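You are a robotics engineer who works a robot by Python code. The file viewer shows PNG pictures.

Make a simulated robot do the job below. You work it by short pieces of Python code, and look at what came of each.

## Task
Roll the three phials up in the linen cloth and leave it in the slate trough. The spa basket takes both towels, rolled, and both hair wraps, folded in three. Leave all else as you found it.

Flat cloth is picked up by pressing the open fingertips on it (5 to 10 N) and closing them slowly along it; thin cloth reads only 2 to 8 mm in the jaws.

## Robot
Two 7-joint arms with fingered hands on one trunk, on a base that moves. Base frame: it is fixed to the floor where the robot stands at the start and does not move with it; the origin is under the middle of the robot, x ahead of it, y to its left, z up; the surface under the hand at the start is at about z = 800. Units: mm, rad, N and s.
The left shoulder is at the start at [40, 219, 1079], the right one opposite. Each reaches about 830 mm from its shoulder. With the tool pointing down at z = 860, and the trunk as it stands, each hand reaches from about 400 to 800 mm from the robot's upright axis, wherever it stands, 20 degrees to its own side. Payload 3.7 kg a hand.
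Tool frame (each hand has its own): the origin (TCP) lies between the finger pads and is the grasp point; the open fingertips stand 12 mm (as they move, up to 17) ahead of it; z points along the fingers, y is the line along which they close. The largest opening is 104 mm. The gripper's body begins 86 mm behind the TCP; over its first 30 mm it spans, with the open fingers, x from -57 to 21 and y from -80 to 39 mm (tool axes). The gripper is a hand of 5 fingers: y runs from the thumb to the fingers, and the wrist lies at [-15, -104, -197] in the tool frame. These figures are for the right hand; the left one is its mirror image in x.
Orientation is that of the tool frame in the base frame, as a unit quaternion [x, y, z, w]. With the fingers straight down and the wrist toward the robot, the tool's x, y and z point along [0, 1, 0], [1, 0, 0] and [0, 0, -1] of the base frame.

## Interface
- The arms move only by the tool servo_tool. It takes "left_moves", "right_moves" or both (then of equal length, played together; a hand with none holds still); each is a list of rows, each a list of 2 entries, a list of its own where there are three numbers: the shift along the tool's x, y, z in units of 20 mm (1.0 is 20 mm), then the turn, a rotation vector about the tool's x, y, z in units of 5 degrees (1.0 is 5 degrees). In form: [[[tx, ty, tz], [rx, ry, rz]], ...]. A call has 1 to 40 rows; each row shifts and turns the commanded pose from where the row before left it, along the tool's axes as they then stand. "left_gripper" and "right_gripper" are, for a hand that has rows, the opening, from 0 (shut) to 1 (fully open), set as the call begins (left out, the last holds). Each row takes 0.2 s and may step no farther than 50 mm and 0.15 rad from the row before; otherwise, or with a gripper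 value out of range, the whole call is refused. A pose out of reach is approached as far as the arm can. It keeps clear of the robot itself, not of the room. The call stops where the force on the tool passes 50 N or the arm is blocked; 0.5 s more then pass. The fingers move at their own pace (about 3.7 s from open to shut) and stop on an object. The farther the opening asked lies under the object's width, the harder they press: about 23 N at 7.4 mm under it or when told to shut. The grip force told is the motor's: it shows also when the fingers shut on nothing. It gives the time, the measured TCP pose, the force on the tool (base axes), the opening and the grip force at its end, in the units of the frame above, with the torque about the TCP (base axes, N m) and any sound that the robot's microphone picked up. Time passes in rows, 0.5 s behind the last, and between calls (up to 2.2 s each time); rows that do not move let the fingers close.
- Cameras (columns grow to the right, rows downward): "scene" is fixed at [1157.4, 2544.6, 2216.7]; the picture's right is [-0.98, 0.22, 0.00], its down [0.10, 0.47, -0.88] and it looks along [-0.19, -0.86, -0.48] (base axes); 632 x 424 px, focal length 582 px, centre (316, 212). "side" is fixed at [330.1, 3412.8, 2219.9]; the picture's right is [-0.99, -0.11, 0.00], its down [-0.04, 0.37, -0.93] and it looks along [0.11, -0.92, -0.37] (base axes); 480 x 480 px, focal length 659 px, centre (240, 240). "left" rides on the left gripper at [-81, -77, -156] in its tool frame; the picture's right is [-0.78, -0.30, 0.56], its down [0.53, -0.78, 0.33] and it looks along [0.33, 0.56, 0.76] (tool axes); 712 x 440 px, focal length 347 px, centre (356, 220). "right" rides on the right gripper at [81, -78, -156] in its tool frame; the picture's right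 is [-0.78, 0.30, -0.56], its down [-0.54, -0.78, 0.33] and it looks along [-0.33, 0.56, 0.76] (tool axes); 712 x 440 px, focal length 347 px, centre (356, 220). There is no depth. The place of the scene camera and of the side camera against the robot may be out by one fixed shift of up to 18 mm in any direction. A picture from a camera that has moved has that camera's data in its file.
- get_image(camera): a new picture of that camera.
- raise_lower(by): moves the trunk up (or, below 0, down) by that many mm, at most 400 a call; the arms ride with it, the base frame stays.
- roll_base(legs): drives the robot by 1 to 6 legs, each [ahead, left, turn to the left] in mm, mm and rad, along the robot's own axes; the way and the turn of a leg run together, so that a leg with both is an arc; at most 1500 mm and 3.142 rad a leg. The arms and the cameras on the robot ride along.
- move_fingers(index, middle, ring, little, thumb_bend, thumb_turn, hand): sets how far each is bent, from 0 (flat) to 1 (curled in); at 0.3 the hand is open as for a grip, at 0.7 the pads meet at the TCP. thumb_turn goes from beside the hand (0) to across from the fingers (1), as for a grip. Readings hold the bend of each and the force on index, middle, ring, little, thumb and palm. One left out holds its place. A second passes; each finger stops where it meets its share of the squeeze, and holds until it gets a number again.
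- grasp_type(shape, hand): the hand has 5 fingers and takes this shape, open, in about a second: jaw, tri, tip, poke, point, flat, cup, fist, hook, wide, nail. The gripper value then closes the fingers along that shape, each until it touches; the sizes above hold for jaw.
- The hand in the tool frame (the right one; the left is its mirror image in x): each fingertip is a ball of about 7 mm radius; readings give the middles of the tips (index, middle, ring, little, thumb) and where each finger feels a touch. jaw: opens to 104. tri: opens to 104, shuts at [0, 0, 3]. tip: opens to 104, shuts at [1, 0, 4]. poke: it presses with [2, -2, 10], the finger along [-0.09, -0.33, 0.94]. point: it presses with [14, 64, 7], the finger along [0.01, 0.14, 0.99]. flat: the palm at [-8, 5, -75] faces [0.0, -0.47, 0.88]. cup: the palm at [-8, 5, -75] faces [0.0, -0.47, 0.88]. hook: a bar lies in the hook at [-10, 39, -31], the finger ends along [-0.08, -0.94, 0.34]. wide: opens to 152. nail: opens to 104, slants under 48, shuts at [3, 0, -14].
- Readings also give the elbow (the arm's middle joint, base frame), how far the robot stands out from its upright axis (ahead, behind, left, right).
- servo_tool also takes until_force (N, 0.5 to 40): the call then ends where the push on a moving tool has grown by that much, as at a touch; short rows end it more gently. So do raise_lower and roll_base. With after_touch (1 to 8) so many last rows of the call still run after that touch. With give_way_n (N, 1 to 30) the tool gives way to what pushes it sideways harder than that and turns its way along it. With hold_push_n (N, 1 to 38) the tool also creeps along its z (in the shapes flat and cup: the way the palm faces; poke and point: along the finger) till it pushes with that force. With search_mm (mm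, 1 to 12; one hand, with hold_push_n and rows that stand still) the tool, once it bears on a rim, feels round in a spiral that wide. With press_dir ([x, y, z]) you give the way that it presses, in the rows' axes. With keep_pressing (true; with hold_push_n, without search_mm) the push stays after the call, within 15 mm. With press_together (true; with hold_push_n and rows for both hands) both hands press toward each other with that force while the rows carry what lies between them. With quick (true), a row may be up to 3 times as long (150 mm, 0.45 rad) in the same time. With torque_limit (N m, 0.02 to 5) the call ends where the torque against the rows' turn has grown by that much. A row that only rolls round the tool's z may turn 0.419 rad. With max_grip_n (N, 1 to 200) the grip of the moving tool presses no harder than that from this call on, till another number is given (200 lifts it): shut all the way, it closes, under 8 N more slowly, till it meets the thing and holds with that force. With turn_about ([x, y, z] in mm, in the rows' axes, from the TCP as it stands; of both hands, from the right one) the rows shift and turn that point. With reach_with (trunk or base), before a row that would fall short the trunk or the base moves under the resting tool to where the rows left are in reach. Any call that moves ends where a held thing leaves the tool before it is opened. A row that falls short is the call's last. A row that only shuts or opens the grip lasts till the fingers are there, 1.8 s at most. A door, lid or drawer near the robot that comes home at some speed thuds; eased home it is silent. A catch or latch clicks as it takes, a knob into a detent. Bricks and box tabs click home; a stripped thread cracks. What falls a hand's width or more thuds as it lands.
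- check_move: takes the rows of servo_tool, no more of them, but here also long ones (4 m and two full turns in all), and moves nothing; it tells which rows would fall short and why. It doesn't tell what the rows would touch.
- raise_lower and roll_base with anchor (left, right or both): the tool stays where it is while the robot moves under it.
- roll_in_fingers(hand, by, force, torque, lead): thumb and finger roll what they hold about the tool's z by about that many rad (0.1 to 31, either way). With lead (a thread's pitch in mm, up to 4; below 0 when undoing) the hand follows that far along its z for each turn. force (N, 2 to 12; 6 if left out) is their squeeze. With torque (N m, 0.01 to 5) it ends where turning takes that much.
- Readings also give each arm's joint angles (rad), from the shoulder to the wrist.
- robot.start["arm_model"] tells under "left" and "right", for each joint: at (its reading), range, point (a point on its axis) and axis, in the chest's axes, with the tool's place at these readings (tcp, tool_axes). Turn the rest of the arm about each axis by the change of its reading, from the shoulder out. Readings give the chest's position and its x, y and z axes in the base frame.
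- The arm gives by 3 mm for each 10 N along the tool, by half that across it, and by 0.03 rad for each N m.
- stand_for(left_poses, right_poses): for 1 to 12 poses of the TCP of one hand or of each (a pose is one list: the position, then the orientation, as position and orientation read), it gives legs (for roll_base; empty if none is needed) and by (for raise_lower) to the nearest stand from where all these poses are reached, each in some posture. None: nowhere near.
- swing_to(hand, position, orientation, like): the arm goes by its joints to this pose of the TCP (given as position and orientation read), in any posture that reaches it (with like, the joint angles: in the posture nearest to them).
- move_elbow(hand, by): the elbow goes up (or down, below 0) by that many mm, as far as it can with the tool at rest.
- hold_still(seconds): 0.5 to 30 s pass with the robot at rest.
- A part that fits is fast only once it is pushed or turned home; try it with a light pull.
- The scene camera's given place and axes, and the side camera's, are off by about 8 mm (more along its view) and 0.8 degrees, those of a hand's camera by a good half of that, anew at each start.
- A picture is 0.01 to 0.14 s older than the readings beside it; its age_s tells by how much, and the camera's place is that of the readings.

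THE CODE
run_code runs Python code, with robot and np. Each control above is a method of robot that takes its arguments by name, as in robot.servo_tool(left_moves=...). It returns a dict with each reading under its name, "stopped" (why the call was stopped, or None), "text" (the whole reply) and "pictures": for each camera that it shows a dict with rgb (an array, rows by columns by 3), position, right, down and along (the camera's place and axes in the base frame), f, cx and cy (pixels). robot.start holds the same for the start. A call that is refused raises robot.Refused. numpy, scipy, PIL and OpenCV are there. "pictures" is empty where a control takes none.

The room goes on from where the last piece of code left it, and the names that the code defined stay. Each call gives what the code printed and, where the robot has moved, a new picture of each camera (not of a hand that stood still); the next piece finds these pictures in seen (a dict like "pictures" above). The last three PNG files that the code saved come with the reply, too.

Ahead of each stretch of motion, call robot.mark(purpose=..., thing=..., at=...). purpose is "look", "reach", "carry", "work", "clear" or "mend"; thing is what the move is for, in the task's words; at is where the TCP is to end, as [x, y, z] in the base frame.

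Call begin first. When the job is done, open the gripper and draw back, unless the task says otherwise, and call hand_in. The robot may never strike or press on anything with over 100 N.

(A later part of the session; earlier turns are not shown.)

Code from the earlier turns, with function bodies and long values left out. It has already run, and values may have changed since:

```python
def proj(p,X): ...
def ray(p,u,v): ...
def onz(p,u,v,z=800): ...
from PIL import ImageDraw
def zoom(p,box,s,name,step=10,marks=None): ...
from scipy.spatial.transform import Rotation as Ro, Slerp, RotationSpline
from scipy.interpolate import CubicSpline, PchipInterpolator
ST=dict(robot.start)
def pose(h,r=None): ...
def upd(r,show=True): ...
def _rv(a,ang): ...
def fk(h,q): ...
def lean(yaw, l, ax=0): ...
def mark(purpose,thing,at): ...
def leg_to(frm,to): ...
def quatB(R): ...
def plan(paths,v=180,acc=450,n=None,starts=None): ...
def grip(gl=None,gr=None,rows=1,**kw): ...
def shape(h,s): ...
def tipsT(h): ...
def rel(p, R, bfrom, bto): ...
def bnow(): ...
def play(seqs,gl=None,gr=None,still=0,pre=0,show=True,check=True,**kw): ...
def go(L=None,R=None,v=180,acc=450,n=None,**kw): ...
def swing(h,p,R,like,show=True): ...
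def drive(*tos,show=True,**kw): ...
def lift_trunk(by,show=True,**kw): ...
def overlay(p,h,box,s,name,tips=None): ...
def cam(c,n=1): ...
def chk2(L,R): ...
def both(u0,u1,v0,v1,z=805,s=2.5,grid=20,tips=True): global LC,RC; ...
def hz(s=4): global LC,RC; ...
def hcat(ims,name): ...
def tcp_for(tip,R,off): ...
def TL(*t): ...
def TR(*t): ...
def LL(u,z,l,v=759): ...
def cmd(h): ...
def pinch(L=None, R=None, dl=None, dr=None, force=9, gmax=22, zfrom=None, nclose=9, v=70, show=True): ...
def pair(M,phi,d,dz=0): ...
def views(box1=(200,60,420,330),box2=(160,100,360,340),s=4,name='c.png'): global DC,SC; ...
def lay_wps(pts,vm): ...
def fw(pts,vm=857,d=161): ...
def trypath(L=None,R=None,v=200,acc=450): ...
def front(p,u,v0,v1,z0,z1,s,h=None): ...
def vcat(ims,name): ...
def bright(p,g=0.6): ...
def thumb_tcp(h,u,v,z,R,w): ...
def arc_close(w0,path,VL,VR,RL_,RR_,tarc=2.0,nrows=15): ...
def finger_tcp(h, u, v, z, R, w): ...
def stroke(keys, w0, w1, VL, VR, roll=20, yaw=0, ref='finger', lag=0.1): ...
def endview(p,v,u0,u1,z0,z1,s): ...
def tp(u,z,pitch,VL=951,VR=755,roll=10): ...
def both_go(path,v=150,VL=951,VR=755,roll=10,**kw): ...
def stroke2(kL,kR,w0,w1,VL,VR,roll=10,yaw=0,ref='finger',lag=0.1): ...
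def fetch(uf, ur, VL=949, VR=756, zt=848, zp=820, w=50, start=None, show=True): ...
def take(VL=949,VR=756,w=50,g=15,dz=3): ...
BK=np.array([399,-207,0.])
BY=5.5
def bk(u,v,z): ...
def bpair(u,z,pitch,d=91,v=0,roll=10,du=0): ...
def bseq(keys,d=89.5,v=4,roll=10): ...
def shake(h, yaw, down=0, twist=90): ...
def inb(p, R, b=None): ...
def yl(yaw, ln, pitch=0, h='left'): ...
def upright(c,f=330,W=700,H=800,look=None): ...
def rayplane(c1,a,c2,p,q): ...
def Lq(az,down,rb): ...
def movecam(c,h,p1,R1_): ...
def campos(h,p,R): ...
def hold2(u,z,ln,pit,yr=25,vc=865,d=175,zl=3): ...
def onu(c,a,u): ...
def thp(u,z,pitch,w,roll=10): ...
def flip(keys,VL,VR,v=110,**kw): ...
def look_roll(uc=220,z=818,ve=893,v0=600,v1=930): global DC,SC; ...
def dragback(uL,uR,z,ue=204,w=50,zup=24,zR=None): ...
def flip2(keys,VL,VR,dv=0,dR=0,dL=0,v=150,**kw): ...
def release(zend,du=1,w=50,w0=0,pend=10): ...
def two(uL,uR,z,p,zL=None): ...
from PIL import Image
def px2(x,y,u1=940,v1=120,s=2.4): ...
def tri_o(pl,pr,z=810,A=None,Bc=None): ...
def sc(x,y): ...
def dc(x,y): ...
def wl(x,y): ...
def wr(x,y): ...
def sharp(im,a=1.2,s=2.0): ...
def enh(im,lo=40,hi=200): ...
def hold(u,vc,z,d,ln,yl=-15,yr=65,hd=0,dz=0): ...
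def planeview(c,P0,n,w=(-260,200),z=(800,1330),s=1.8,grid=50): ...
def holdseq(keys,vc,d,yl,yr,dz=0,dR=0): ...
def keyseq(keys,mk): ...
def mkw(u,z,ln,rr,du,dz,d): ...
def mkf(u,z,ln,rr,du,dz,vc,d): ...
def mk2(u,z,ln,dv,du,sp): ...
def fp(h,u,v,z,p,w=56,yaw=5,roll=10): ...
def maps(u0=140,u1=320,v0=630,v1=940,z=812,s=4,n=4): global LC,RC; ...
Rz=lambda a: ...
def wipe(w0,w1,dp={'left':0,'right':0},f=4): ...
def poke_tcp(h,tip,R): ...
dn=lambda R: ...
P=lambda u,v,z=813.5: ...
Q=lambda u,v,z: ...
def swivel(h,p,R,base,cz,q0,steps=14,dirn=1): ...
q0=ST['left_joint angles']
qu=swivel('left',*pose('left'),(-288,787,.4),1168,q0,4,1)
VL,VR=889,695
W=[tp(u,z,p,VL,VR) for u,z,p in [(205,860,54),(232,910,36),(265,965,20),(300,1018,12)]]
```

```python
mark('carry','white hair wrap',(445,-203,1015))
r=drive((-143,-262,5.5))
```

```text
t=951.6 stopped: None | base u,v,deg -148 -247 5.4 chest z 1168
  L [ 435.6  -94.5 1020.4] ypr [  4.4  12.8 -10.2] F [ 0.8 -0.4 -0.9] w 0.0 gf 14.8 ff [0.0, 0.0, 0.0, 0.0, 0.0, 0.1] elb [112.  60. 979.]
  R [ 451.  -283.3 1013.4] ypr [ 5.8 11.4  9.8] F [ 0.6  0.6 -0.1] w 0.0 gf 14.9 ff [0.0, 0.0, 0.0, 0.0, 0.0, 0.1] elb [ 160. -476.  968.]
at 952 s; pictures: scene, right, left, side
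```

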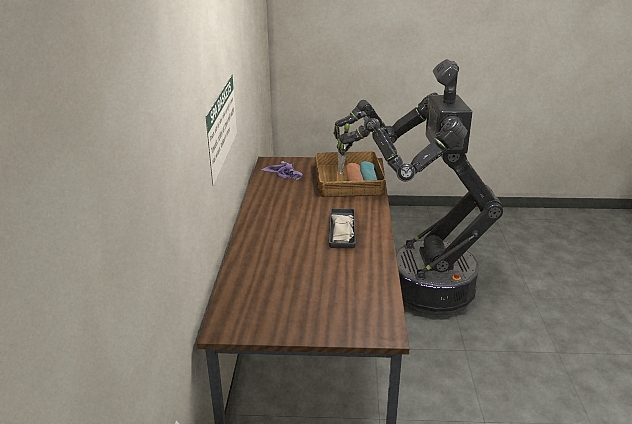

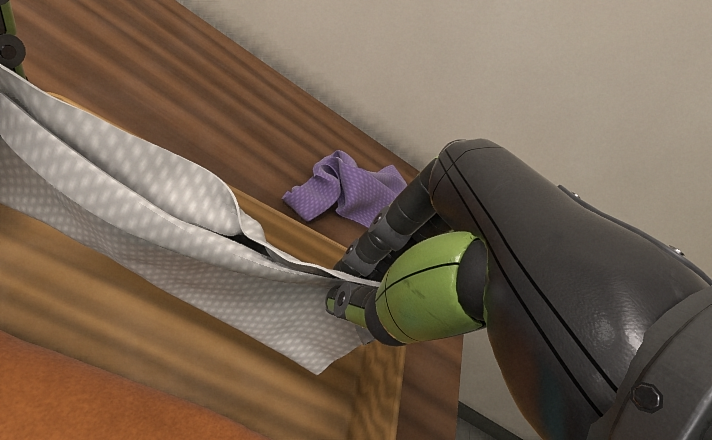

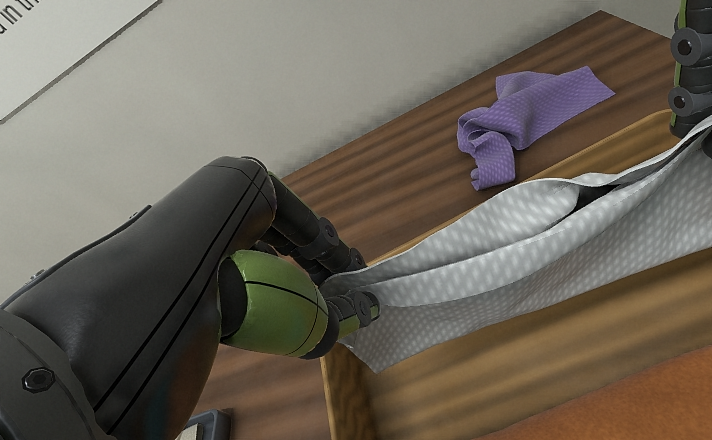

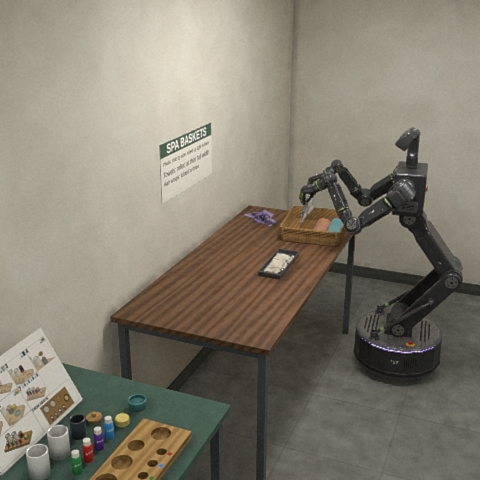

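```python
LC=cam('left',4);RC=cam('right',4); PL0,PR0=LC,RC
def tobk(p): return Ro.from_euler('z',-BY,degrees=True).apply(np.array(p,float)-BK)
for h,c,pts in(('L',LC,[(470,420),(712,348),(600,381)]),('R',RC,[(0,332),(130,380),(262,436)])):
    for z in(830,845): print(h,'towel edge',z,[tobk(onz(c,x,y,z)).round() for x,y in pts])
for c,nm in((LC,'a.png'),(RC,'b.png')):
    im=Image.fromarray(c['rgb'].astype(np.uint8)).resize((1424,880)); d=ImageDraw.Draw(im)
    for z,a_,b_,col in((808,163,188,'red'),(890,170,195,'cyan')):
        P_=[bk(u,v,z) for u,v in [(0,b_),(a_,b_),(a_,-b_),(0,-b_)]]
        for i in range(3):
            ln=[tuple(2*proj(c,P_[i]+(P_[i+1]-P_[i])*s)) for s in np.linspace(0,1,20)]; d.line(ln,fill=col,width=1)
    im.save(nm)
# hanging length: bottom corners in the plane of the packet
for h,c,px in(('left',LC,(378,372)),('right',RC,(320,374))):
    p,R=pose(h); n=Ro.from_euler('z',BY,degrees=True).apply([np.cos(np.radians(8)),0,np.sin(np.radians(8))])
    q=rayplane(c,*px,p,n); print(h,tobk(q).round(),tobk(p).round())
```

```text
L towel edge 830 [array([ 15., 107., 830.]), array([ -1., -74., 830.]), array([  6.,   3., 830.])]
L towel edge 845 [array([ 11., 105., 845.]), array([ -4., -68., 845.]), array([  3.,   5., 845.])]
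R towel edge 830 [array([ -2.,  97., 830.]), array([ -0.,   4., 830.]), array([  -4., -108.,  830.])]
R towel edge 845 [array([ -5.,  91., 845.]), array([ -3.,   3., 845.]), array([  -7., -104.,  845.])]
Traceback (most recent call last):
  File "code286", line 15, in <module>
    q=rayplane(c,*px,p,n); print(h,tobk(q).round(),tobk(p).round())
  File "code142", line 3, in rayplane
    n=np.cross(ray(c2,*p),ray(c2,*q)); d=ray(c1,*a); t=(c2['position']-c1['position'])@n/(d@n); return c1['position']+t*d
               ~~~^^^^^^^
TypeError: ray() takes 3 positional arguments but 4 were given
at 952 s; pictures: a.png, b.png
```

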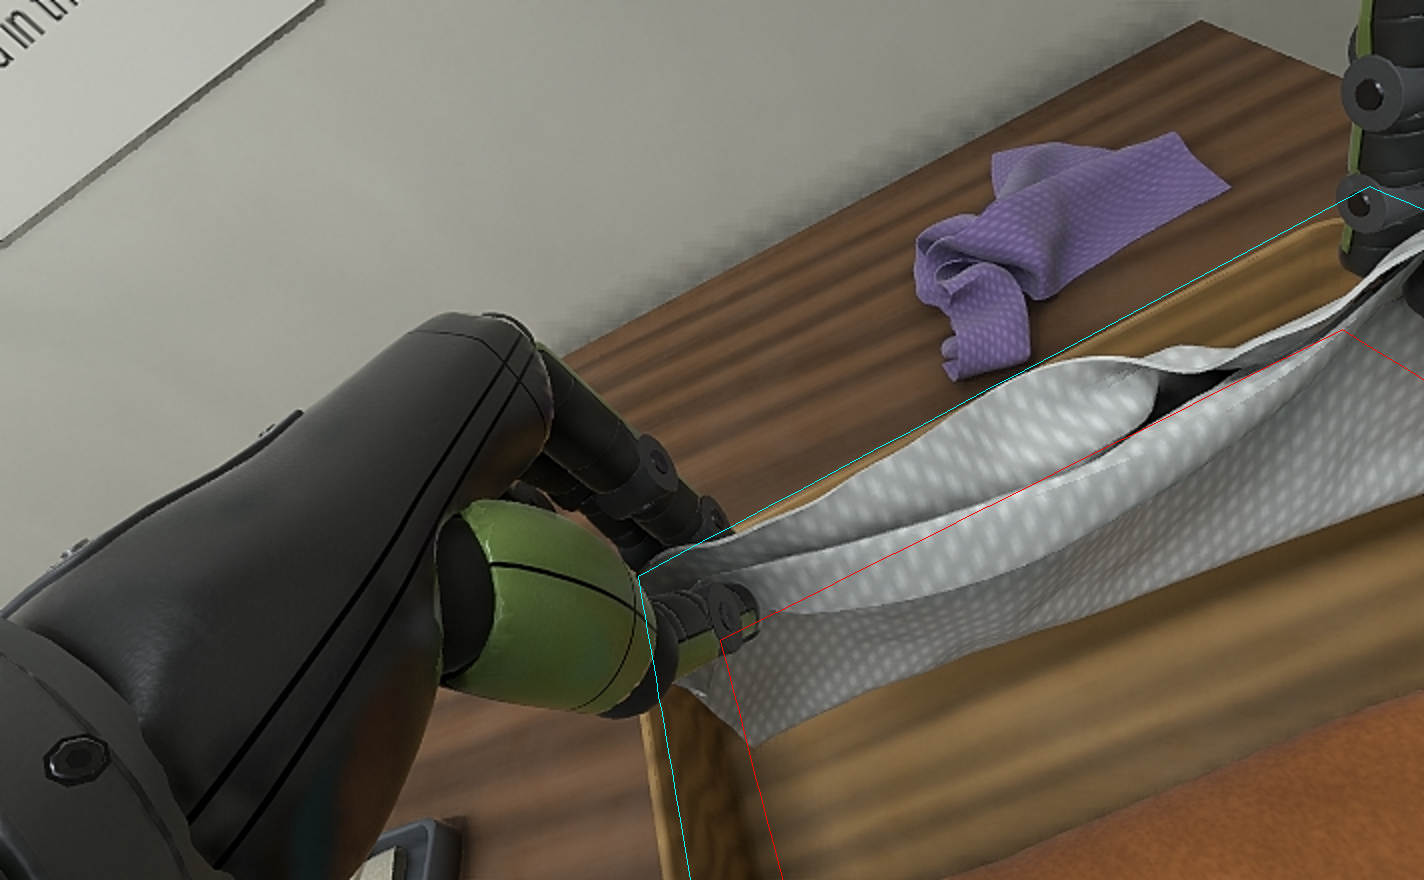

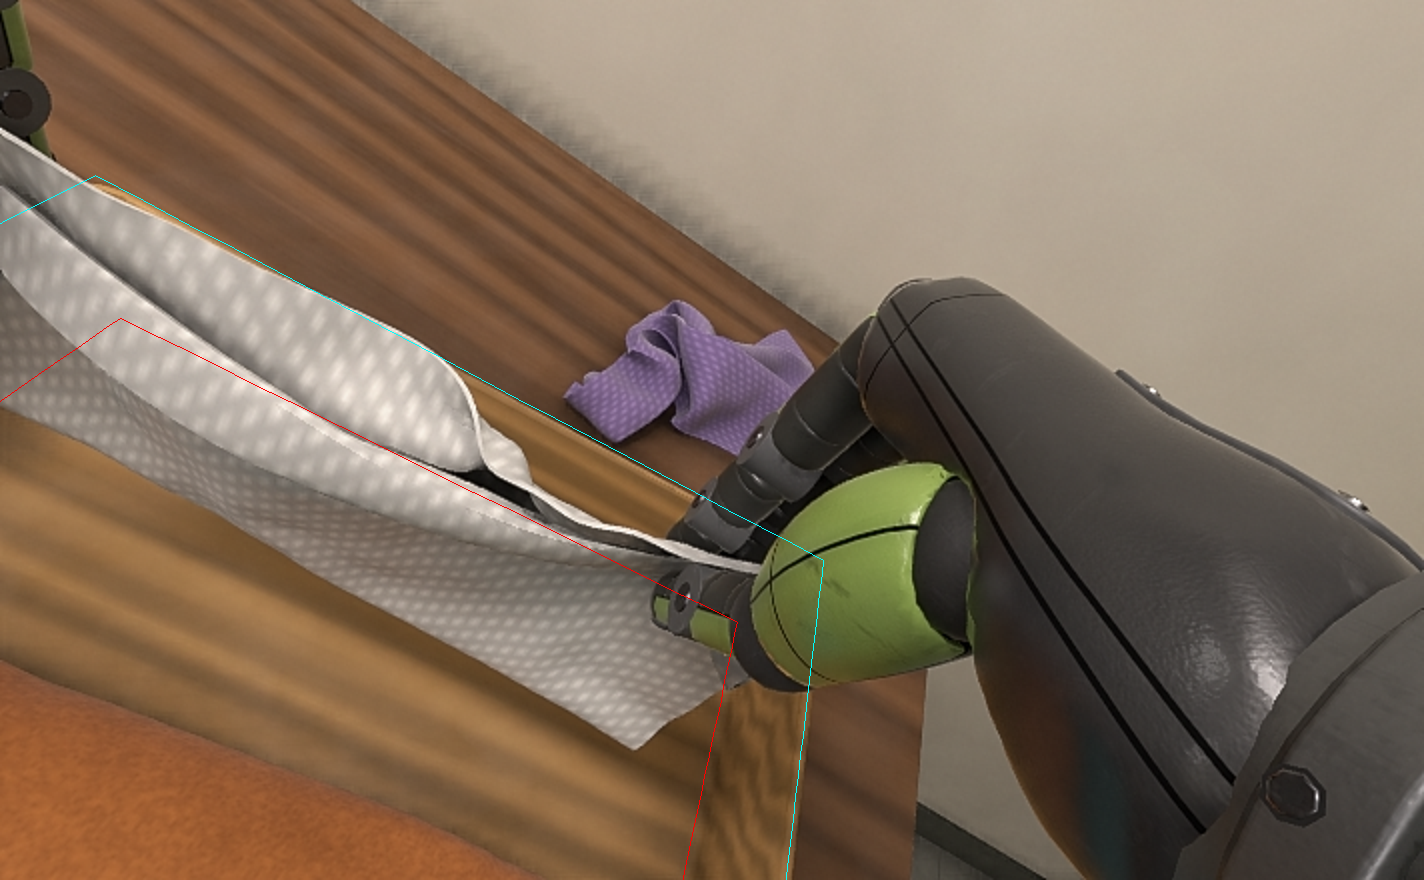

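```python
def onplane(c,x,y,P0,n):
    d=ray(c,x,y); return c['position']+d*((np.array(P0)-c['position'])@n)/(d@n)
ev=Ro.from_euler('z',BY,degrees=True).apply([0,1,0])
for h,c,px,s in(('left',LC,(377,373),1),('right',RC,(318,374),-1)):
    p,R=pose(h); print(h,tobk(p).round())
    for off in(26,32,38): print('   ',tobk(onplane(c,*px,p+s*off*ev,ev)).round())
DW=95.5
K=[(0,46,1016,12),(0.6,110,1005,10),(1.0,136,965,8),(1.5,141,916,8)]
for k in K[1:]+[(0,62,836,25)]:
    a_=bpair(k[1],k[2],k[3],d=DW,v=0)
    print(a_[0][0].round(),a_[1][0].round())
W=[bpair(u,z,p,d=DW,v=0) for _,u,z,p in K[1:]]+[bpair(u,z,p,d=DW,v=0) for u,z,p in[(122,895,14),(95,868,22),(62,836,25)]]
print(trypath(L=[w[0] for w in W],R=[w[1] for w in W],v=130))
```

```text
left [  47.  108. 1020.]
    [ 31. 134. 948.]
    [ 39. 140. 932.]
    [ 46. 146. 915.]
right [  44.  -81. 1013.]
    [  21. -107.  931.]
    [  28. -113.  913.]
    [  35. -119.  894.]
[ 504.  -97. 1005.] [ 516. -288. 1002.]
[530. -95. 965.] [ 542. -285.  962.]
[535. -94. 916.] [ 547. -285.  913.]
[ 456. -102.  836.] [ 468. -292.  833.]
N=13 every row is in reach
at 952 s; pictures: scene, side
```

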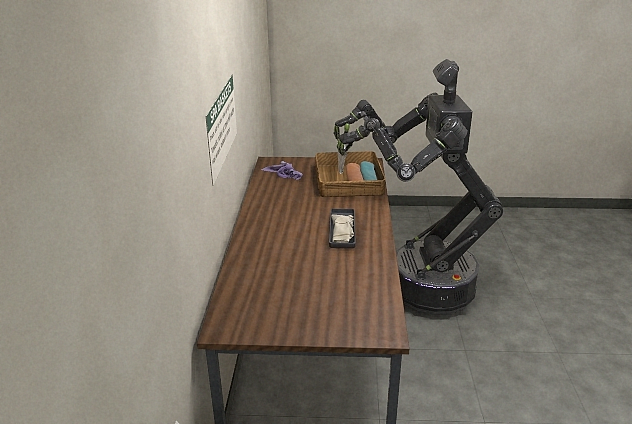

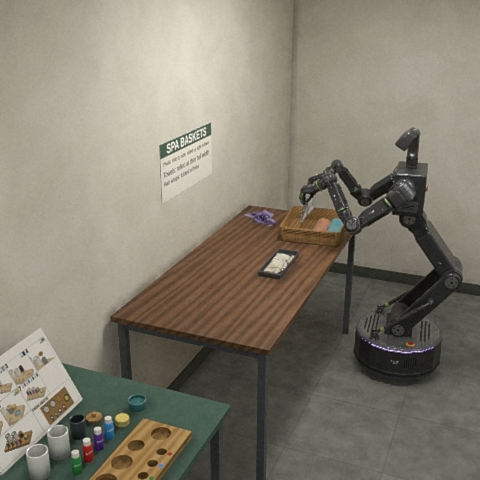

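```python
mark('carry','white hair wrap',bk(64,0,837))
W=[bpair(u,z,p,d=DW,v=0) for u,z,p in[(110,1003,17),(136,960,23),(143,914,26),(124,893,28)]]
r=go(L=[w[0] for w in W],R=[w[1] for w in W],v=120,acc=350)
LC=cam('left',3);RC=cam('right',3); PL1,PR1=LC,RC
views((290,100,420,210),(270,160,370,255),6)
```

```text
t=955.1 stopped: None | base u,v,deg -148 -247 5.4 chest z 1168
  L [520.4 -97.5 894.9] ypr [  4.7  28.9 -10. ] F [ 0.9 -0.5 -0.7] w 0.0 gf 14.8 ff [0.0, 0.1, 0.1, 0.0, 0.0, 0.1] elb [ 75.  60. 940.]
  R [ 528.6 -285.3  890.1] ypr [ 6.4 27.2 10.1] F [0.5 0.5 0.2] w 0.0 gf 15.4 ff [0.1, 0.0, 0.0, 0.0, 0.0, 0.1] elb [ 116. -505.  927.]
   > left joints allow a turn about the tool's z of: [0.698, -1.396]
   > right joints allow a turn about the tool's z of: [1.396, -2.094]
at 955 s; pictures: scene, right, left, side, c.png
```

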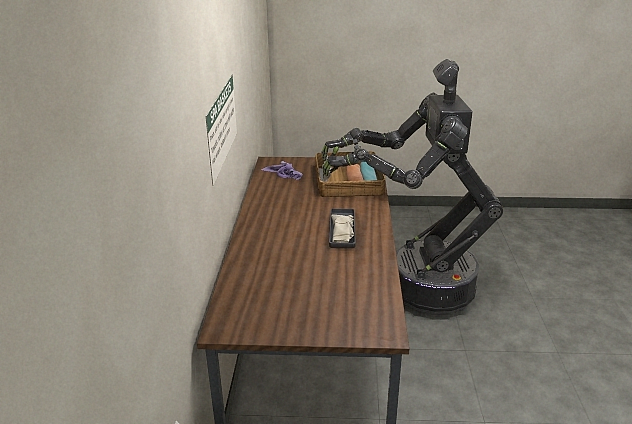

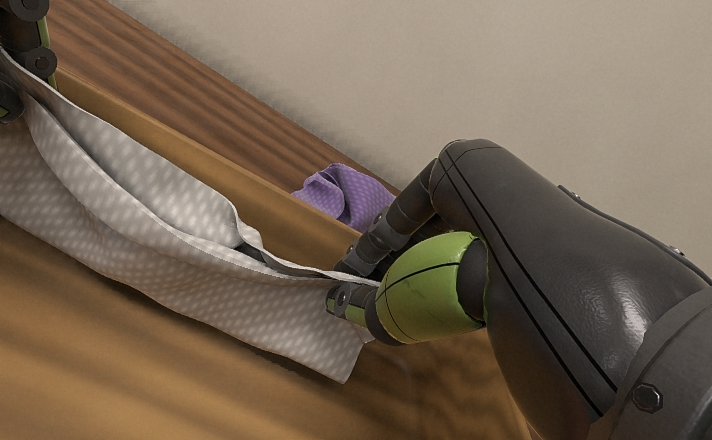

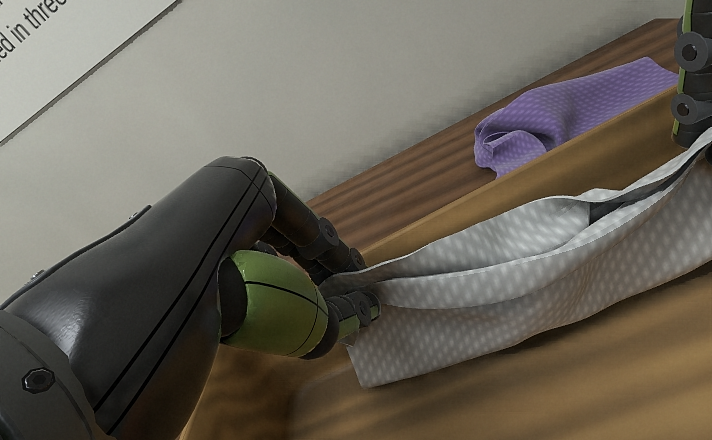

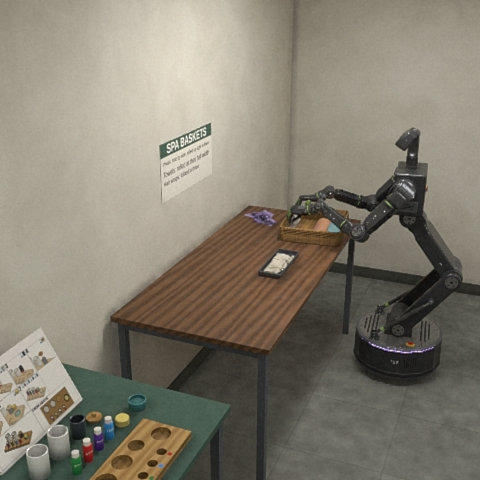

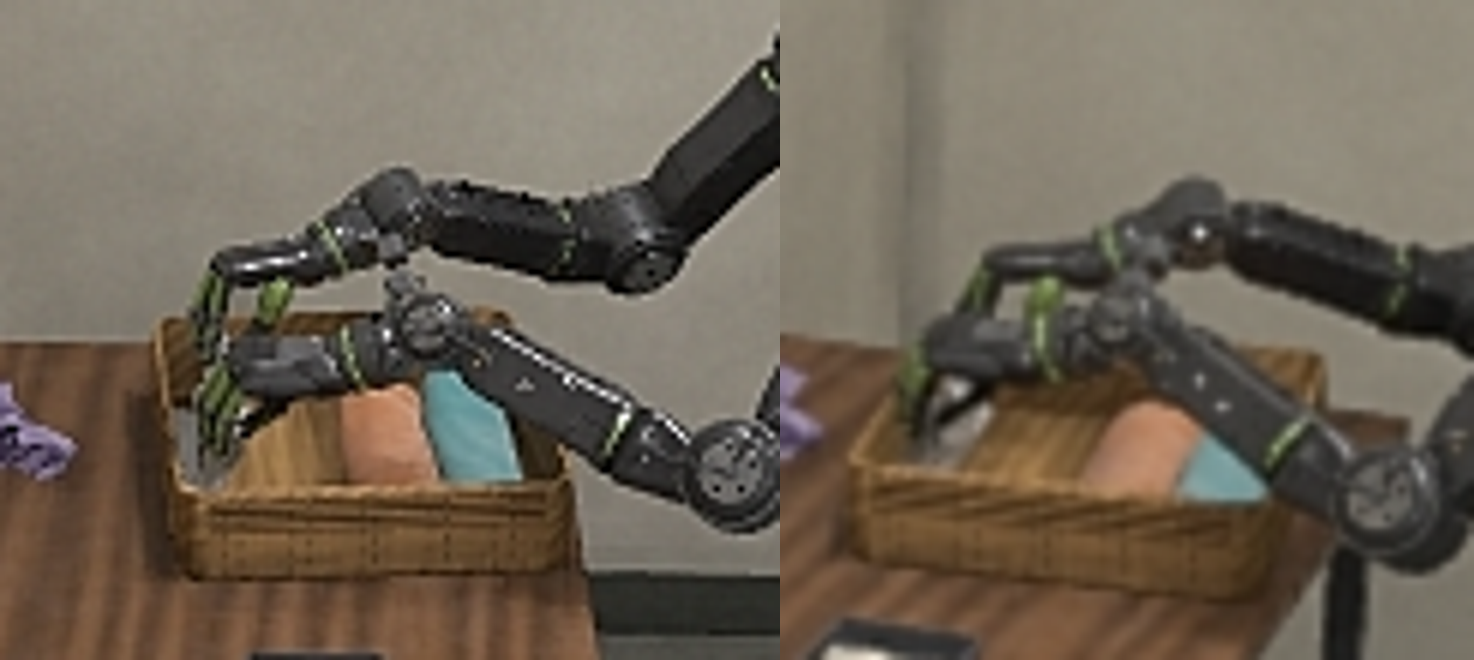

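```python
for h,c,pts in(('L',LC,[(363,387),(440,367),(510,347),(580,322),(650,297),(710,270)]),('R',RC,[(343,383),(280,355),(200,320),(100,272),(0,215)])):
    print(h,[tobk(onz(c,x,y,810)).round()[:2] for x,y in pts])
print(tobk(pose('left')[0]),tobk(pose('right')[0]))
enh(zoom(LC,(300,150,712,440),3,None,step=0),10,200).save('a.png'); enh(zoom(RC,(0,100,412,440),3,None,step=0),10,200).save('b.png')
```

```text
L [array([139., 141.]), array([129.,  85.]), array([122.,  40.]), array([119.,  -0.]), array([117., -38.]), array([117., -69.])]
R [array([ 119., -132.]), array([119., -85.]), array([118., -31.]), array([120.,  32.]), array([127.,  95.])]
[131.3  97.4 894.9] [121.5 -90.3 890.1]
at 955 s; pictures: a.png, b.png
```

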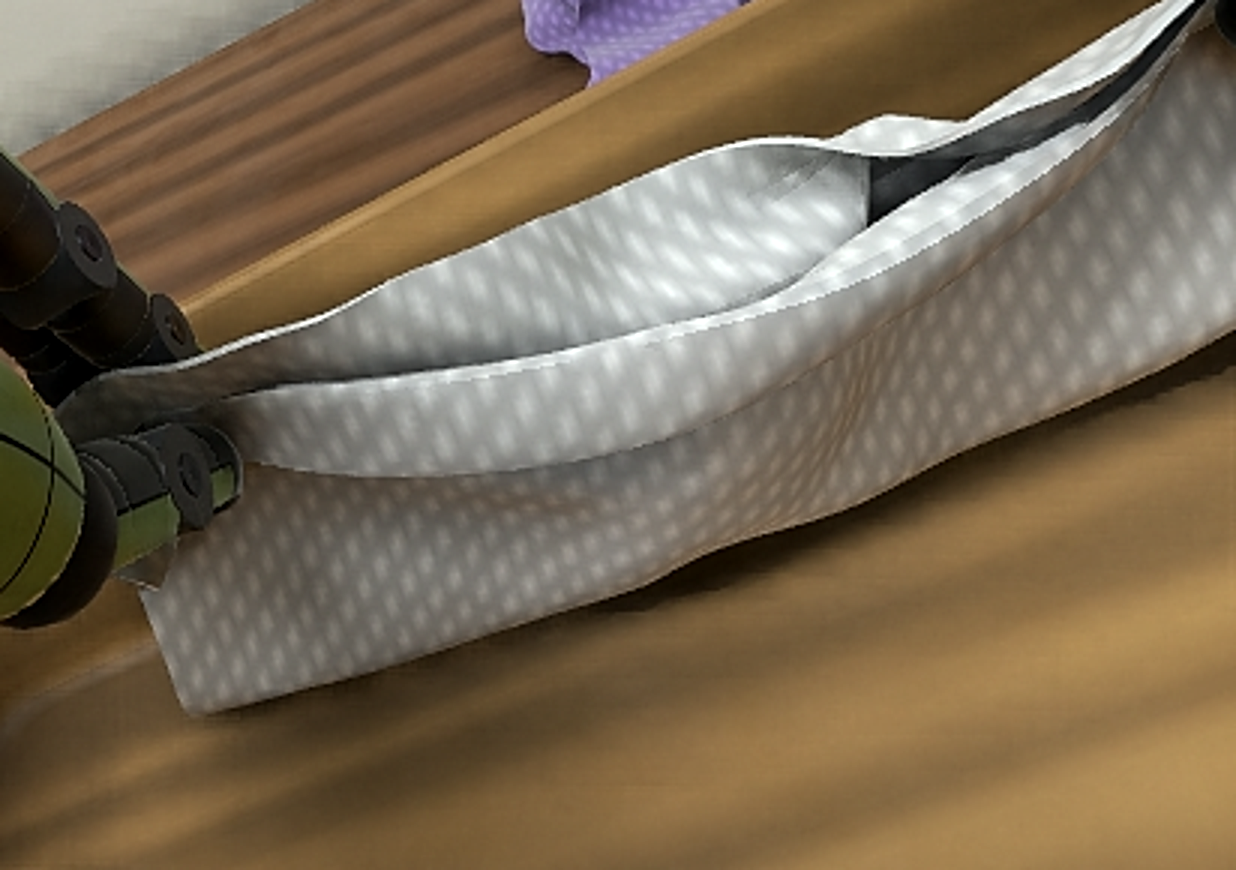

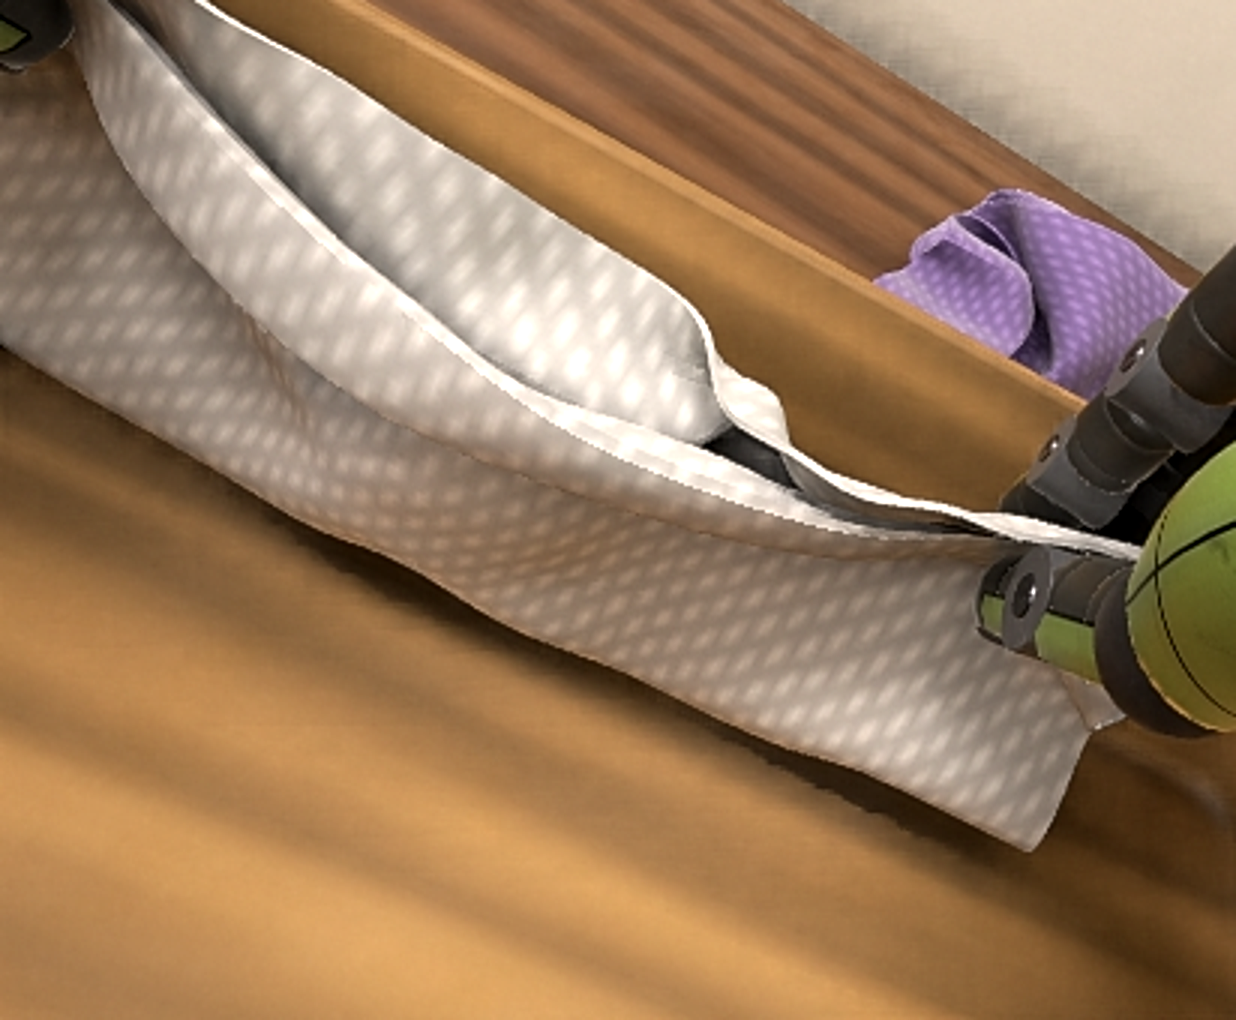

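```python
W=[bpair(u,z,p,d=DW+0.5,v=0) for u,z,p in[(98,870,24),(72,848,18),(58,836,14)]]
r=go(L=[w[0] for w in W],R=[w[1] for w in W],v=80,acc=300)
LC=cam('left',3);RC=cam('right',3)
views((290,100,420,210),(270,160,370,255),6)
```

```text
t=957.2 stopped: None | base u,v,deg -148 -247 5.4 chest z 1168
  L [ 453.  -100.8  834.6] ypr [  4.9  15.1 -10. ] F [ 0.9 -0.7 -0.8] w 0.0 gf 15.1 ff [0.0, 0.0, 0.0, 0.0, 0.0, 0.1] elb [ 48.  75. 923.]
  R [ 463.9 -294.7  833.6] ypr [ 6.3 13.2  9.8] F [0.9 0.8 0.2] w 0.0 gf 15.3 ff [0.0, 0.0, 0.0, 0.0, 0.0, 0.0] elb [  93. -521.  913.]
   > left joints allow a turn about the tool's z of: [2.094, -2.269]
   > right joints allow a turn about the tool's z of: [2.269, -2.094]
at 957 s; pictures: scene, right, left, side, c.png
```

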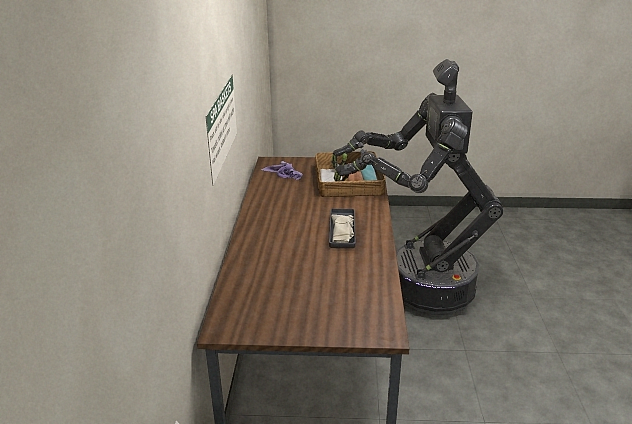

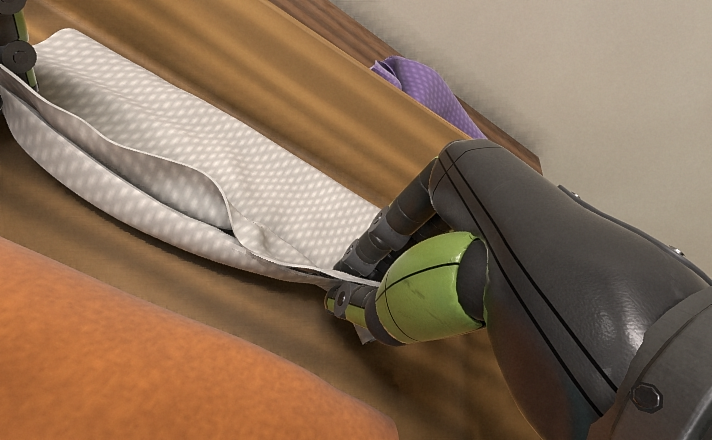

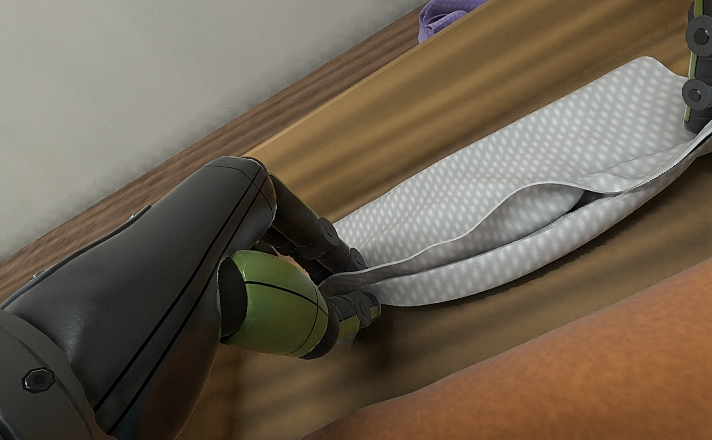

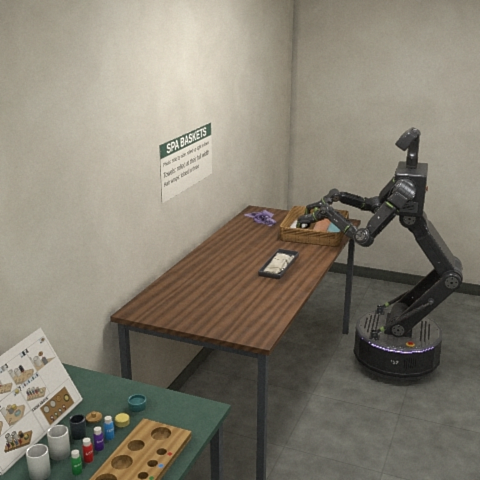

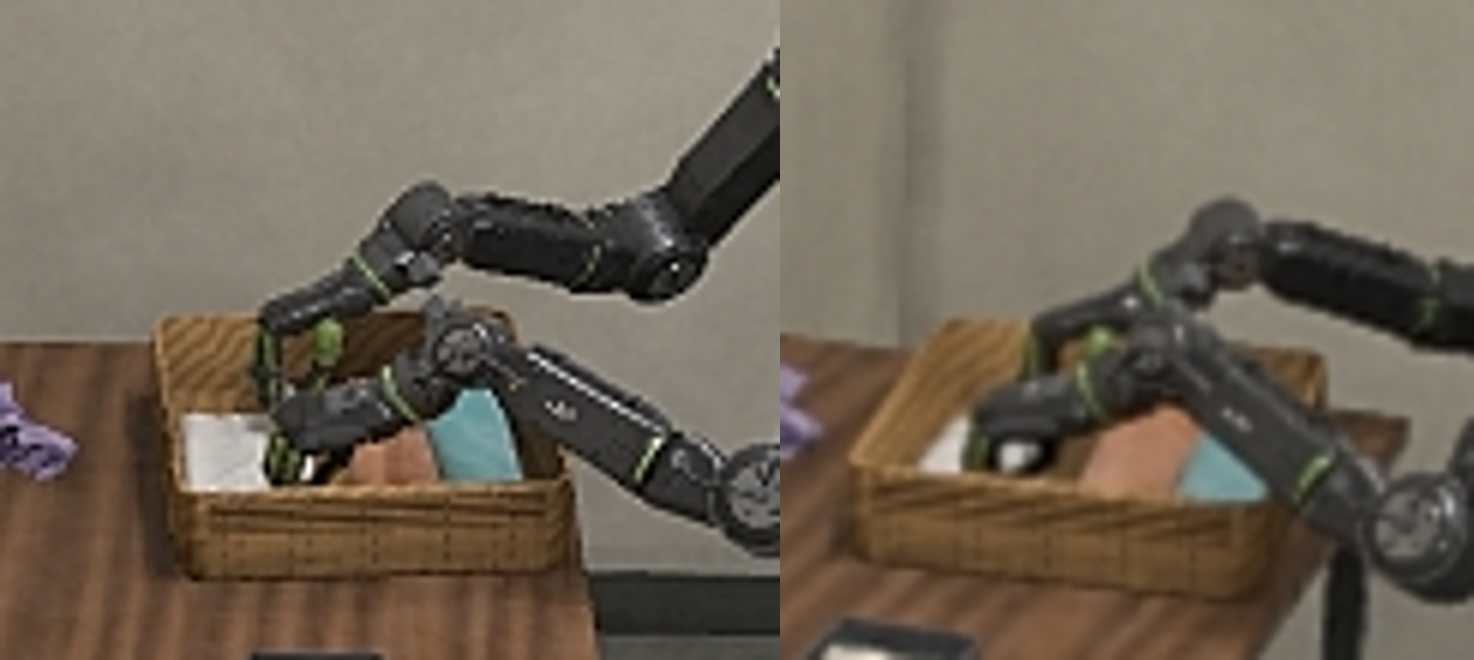

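```python
for h,c,pts in(('L',LC,[(340,220),(450,160),(550,105),(640,56)]),('R',RC,[(70,28),(200,100),(380,205)])):
    print(h,'far',[tobk(onz(c,x,y,815)).round()[:2] for x,y in pts])
for h,c,pts in(('L',LC,[(305,437),(500,357),(710,258)]),('R',RC,[(0,238),(200,318),(395,420)])):
    print(h,'towel',[tobk(onz(c,x,y,850)).round()[:2] for x,y in pts])
for h in('left','right'): print([tobk(t).round() for t in tipsT(h)])
enh(zoom(LC,(300,30,712,440),2.5,None,step=0),10,200).save('a.png'); enh(zoom(RC,(0,0,412,440),2.5,None,step=0),10,200).save('b.png')
```

```text
L far [array([145., 108.]), array([144.,  17.]), array([143., -56.]), array([ 142., -115.])]
R far [array([146., 129.]), array([148.,  41.]), array([ 147., -109.])]
L towel [array([ -4., 130.]), array([-5., 50.]), array([ -3., -20.])]
R towel [array([-8., 27.]), array([ -5., -38.]), array([ -10., -122.])]
[array([ 68.,  95., 833.]), array([ 66., 110., 829.]), array([ 65., 129., 830.]), array([ 65., 145., 839.]), array([ 54., 100., 828.])]
[array([ 60., -91., 831.]), array([  59., -105.,  828.]), array([  58., -121.,  829.]), array([  58., -137.,  839.]), array([ 46., -94., 827.])]
at 957 s; pictures: a.png, b.png
```

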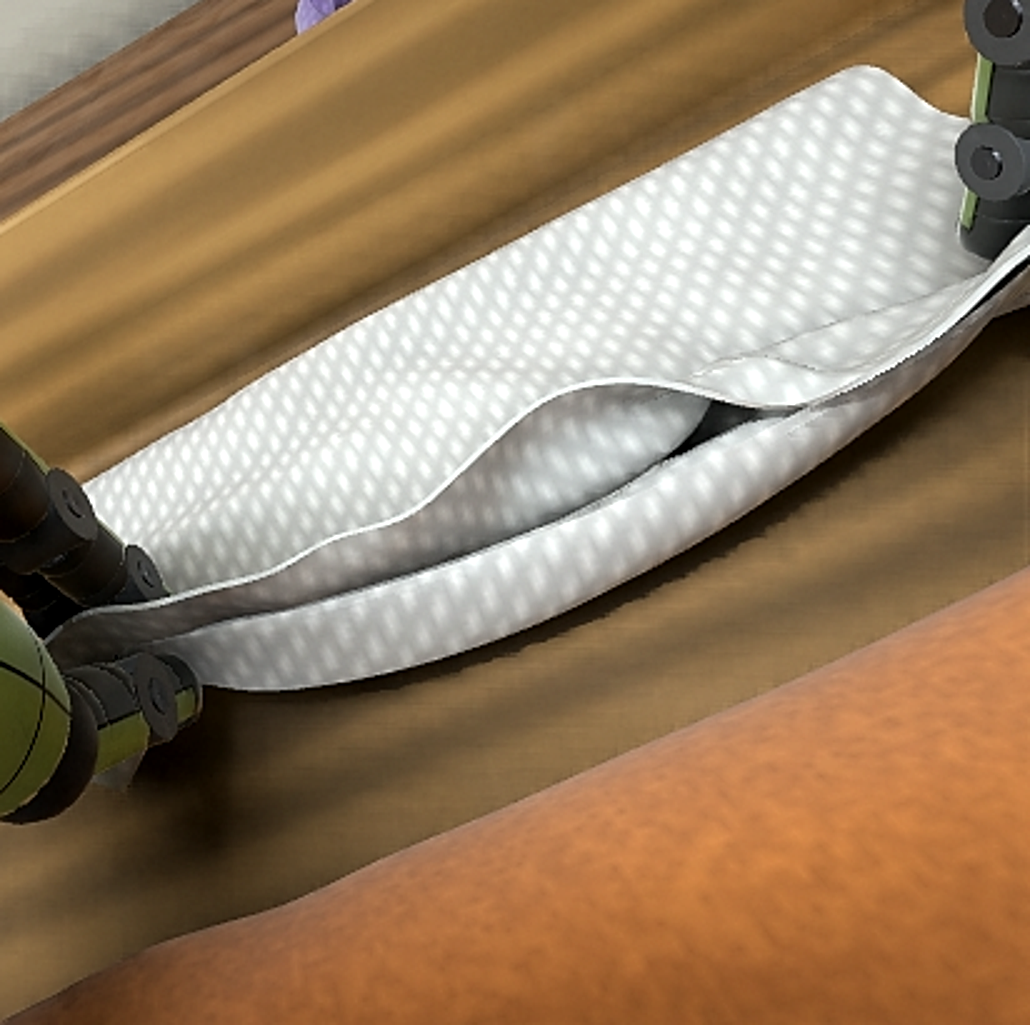

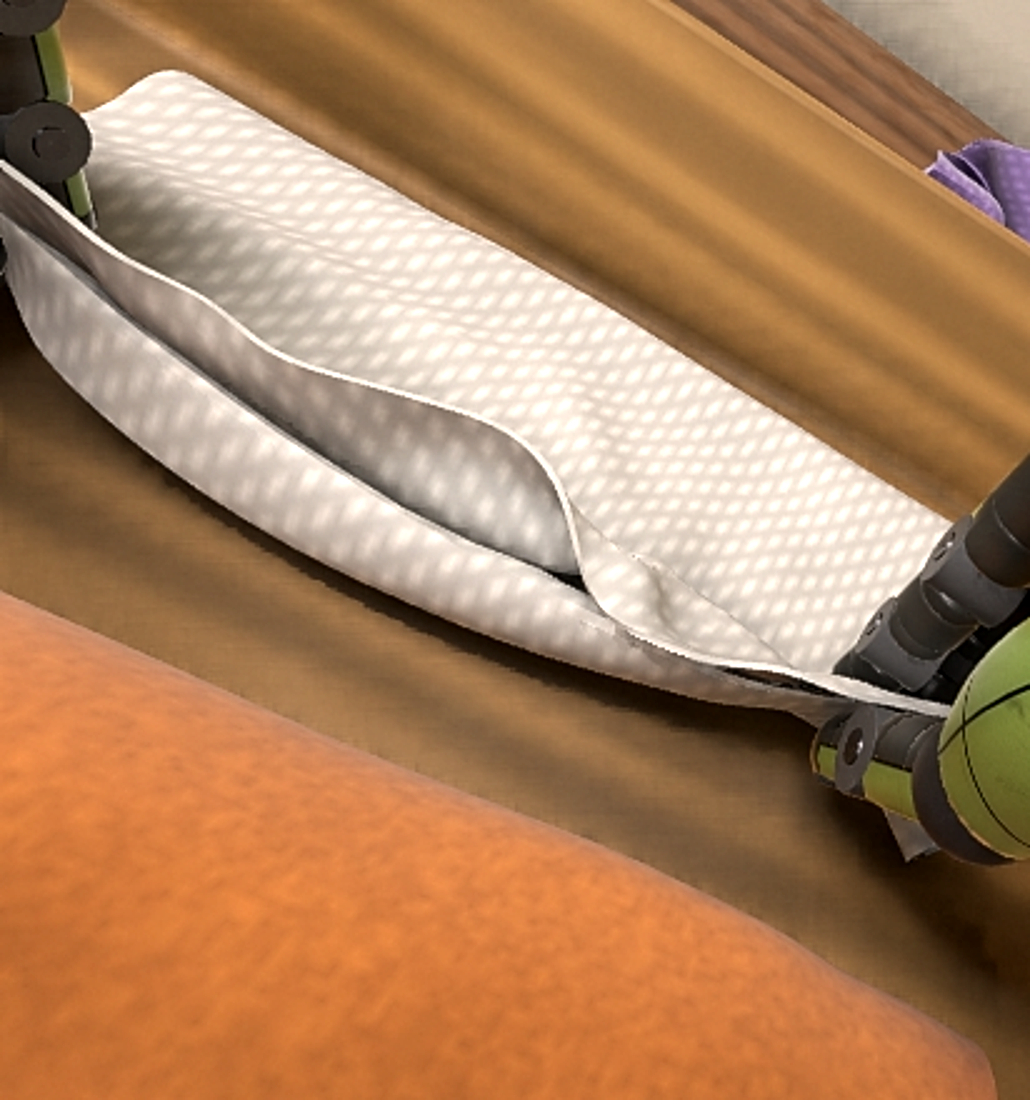

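```python
def bstroke(keys,w0,w1,d,v=0,roll=10,lag=0.1):
    K=np.array(keys,float); f=PchipInterpolator(K[:,0],K[:,1:]); N=int(round(K[-1,0]/0.2)); sq={'left':[],'right':[]}
    for k in range(1,N+1):
        t=0.2*k; u,z,p=f(min(t,K[-1,0])); w=w0+np.sign(w1-w0)*min(abs(w1-w0),28*(t+lag))
        a=np.radians(p); y=w/2+7
        L_,R_=bpair(u-y*np.cos(a)-4*np.sin(a),z-y*np.sin(a)+4*np.cos(a),p,d=d,v=v,roll=roll)
        sq['left'].append(L_); sq['right'].append(R_)
    return sq
mark('clear','white hair wrap',bk(55,0,960))
sq=bstroke([(0,65,833,14),(0.6,61,828,7),(1.2,58,826,-3),(1.6,58,829,-8),(2.0,59,846,-8),(2.6,66,900,-3),(3.2,76,965,8)],0,32,DW+0.5)
r=play(sq,gl=32/104,gr=32/104)
LC=cam('left',3);RC=cam('right',3)
views((290,100,420,210),(270,160,370,255),6)
```

```text
t=961.0 stopped: None | base u,v,deg -148 -247 5.4 chest z 1168
  L [ 444.2 -102.6  966.4] ypr [  4.8   8.9 -10. ] F [ 0.9 -0.7 -0.8] w 32.7 gf 0.1 ff [0.0, 0.0, 0.0, 0.0, 0.0, 0.0] elb [106.  78. 979.]
  R [ 461.4 -292.7  963. ] ypr [6.2 7.4 9.9] F [0.8 0.6 0. ] w 31.7 gf 0.0 ff [0.0, 0.0, 0.0, 0.0, 0.0, 0.0] elb [ 156. -507.  967.]
   > left joints allow a turn about the tool's z of: [2.269, -1.047]
   > right joints allow a turn about the tool's z of: [1.047, -2.094]
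at 961 s; pictures: scene, right, left, side, c.png
```

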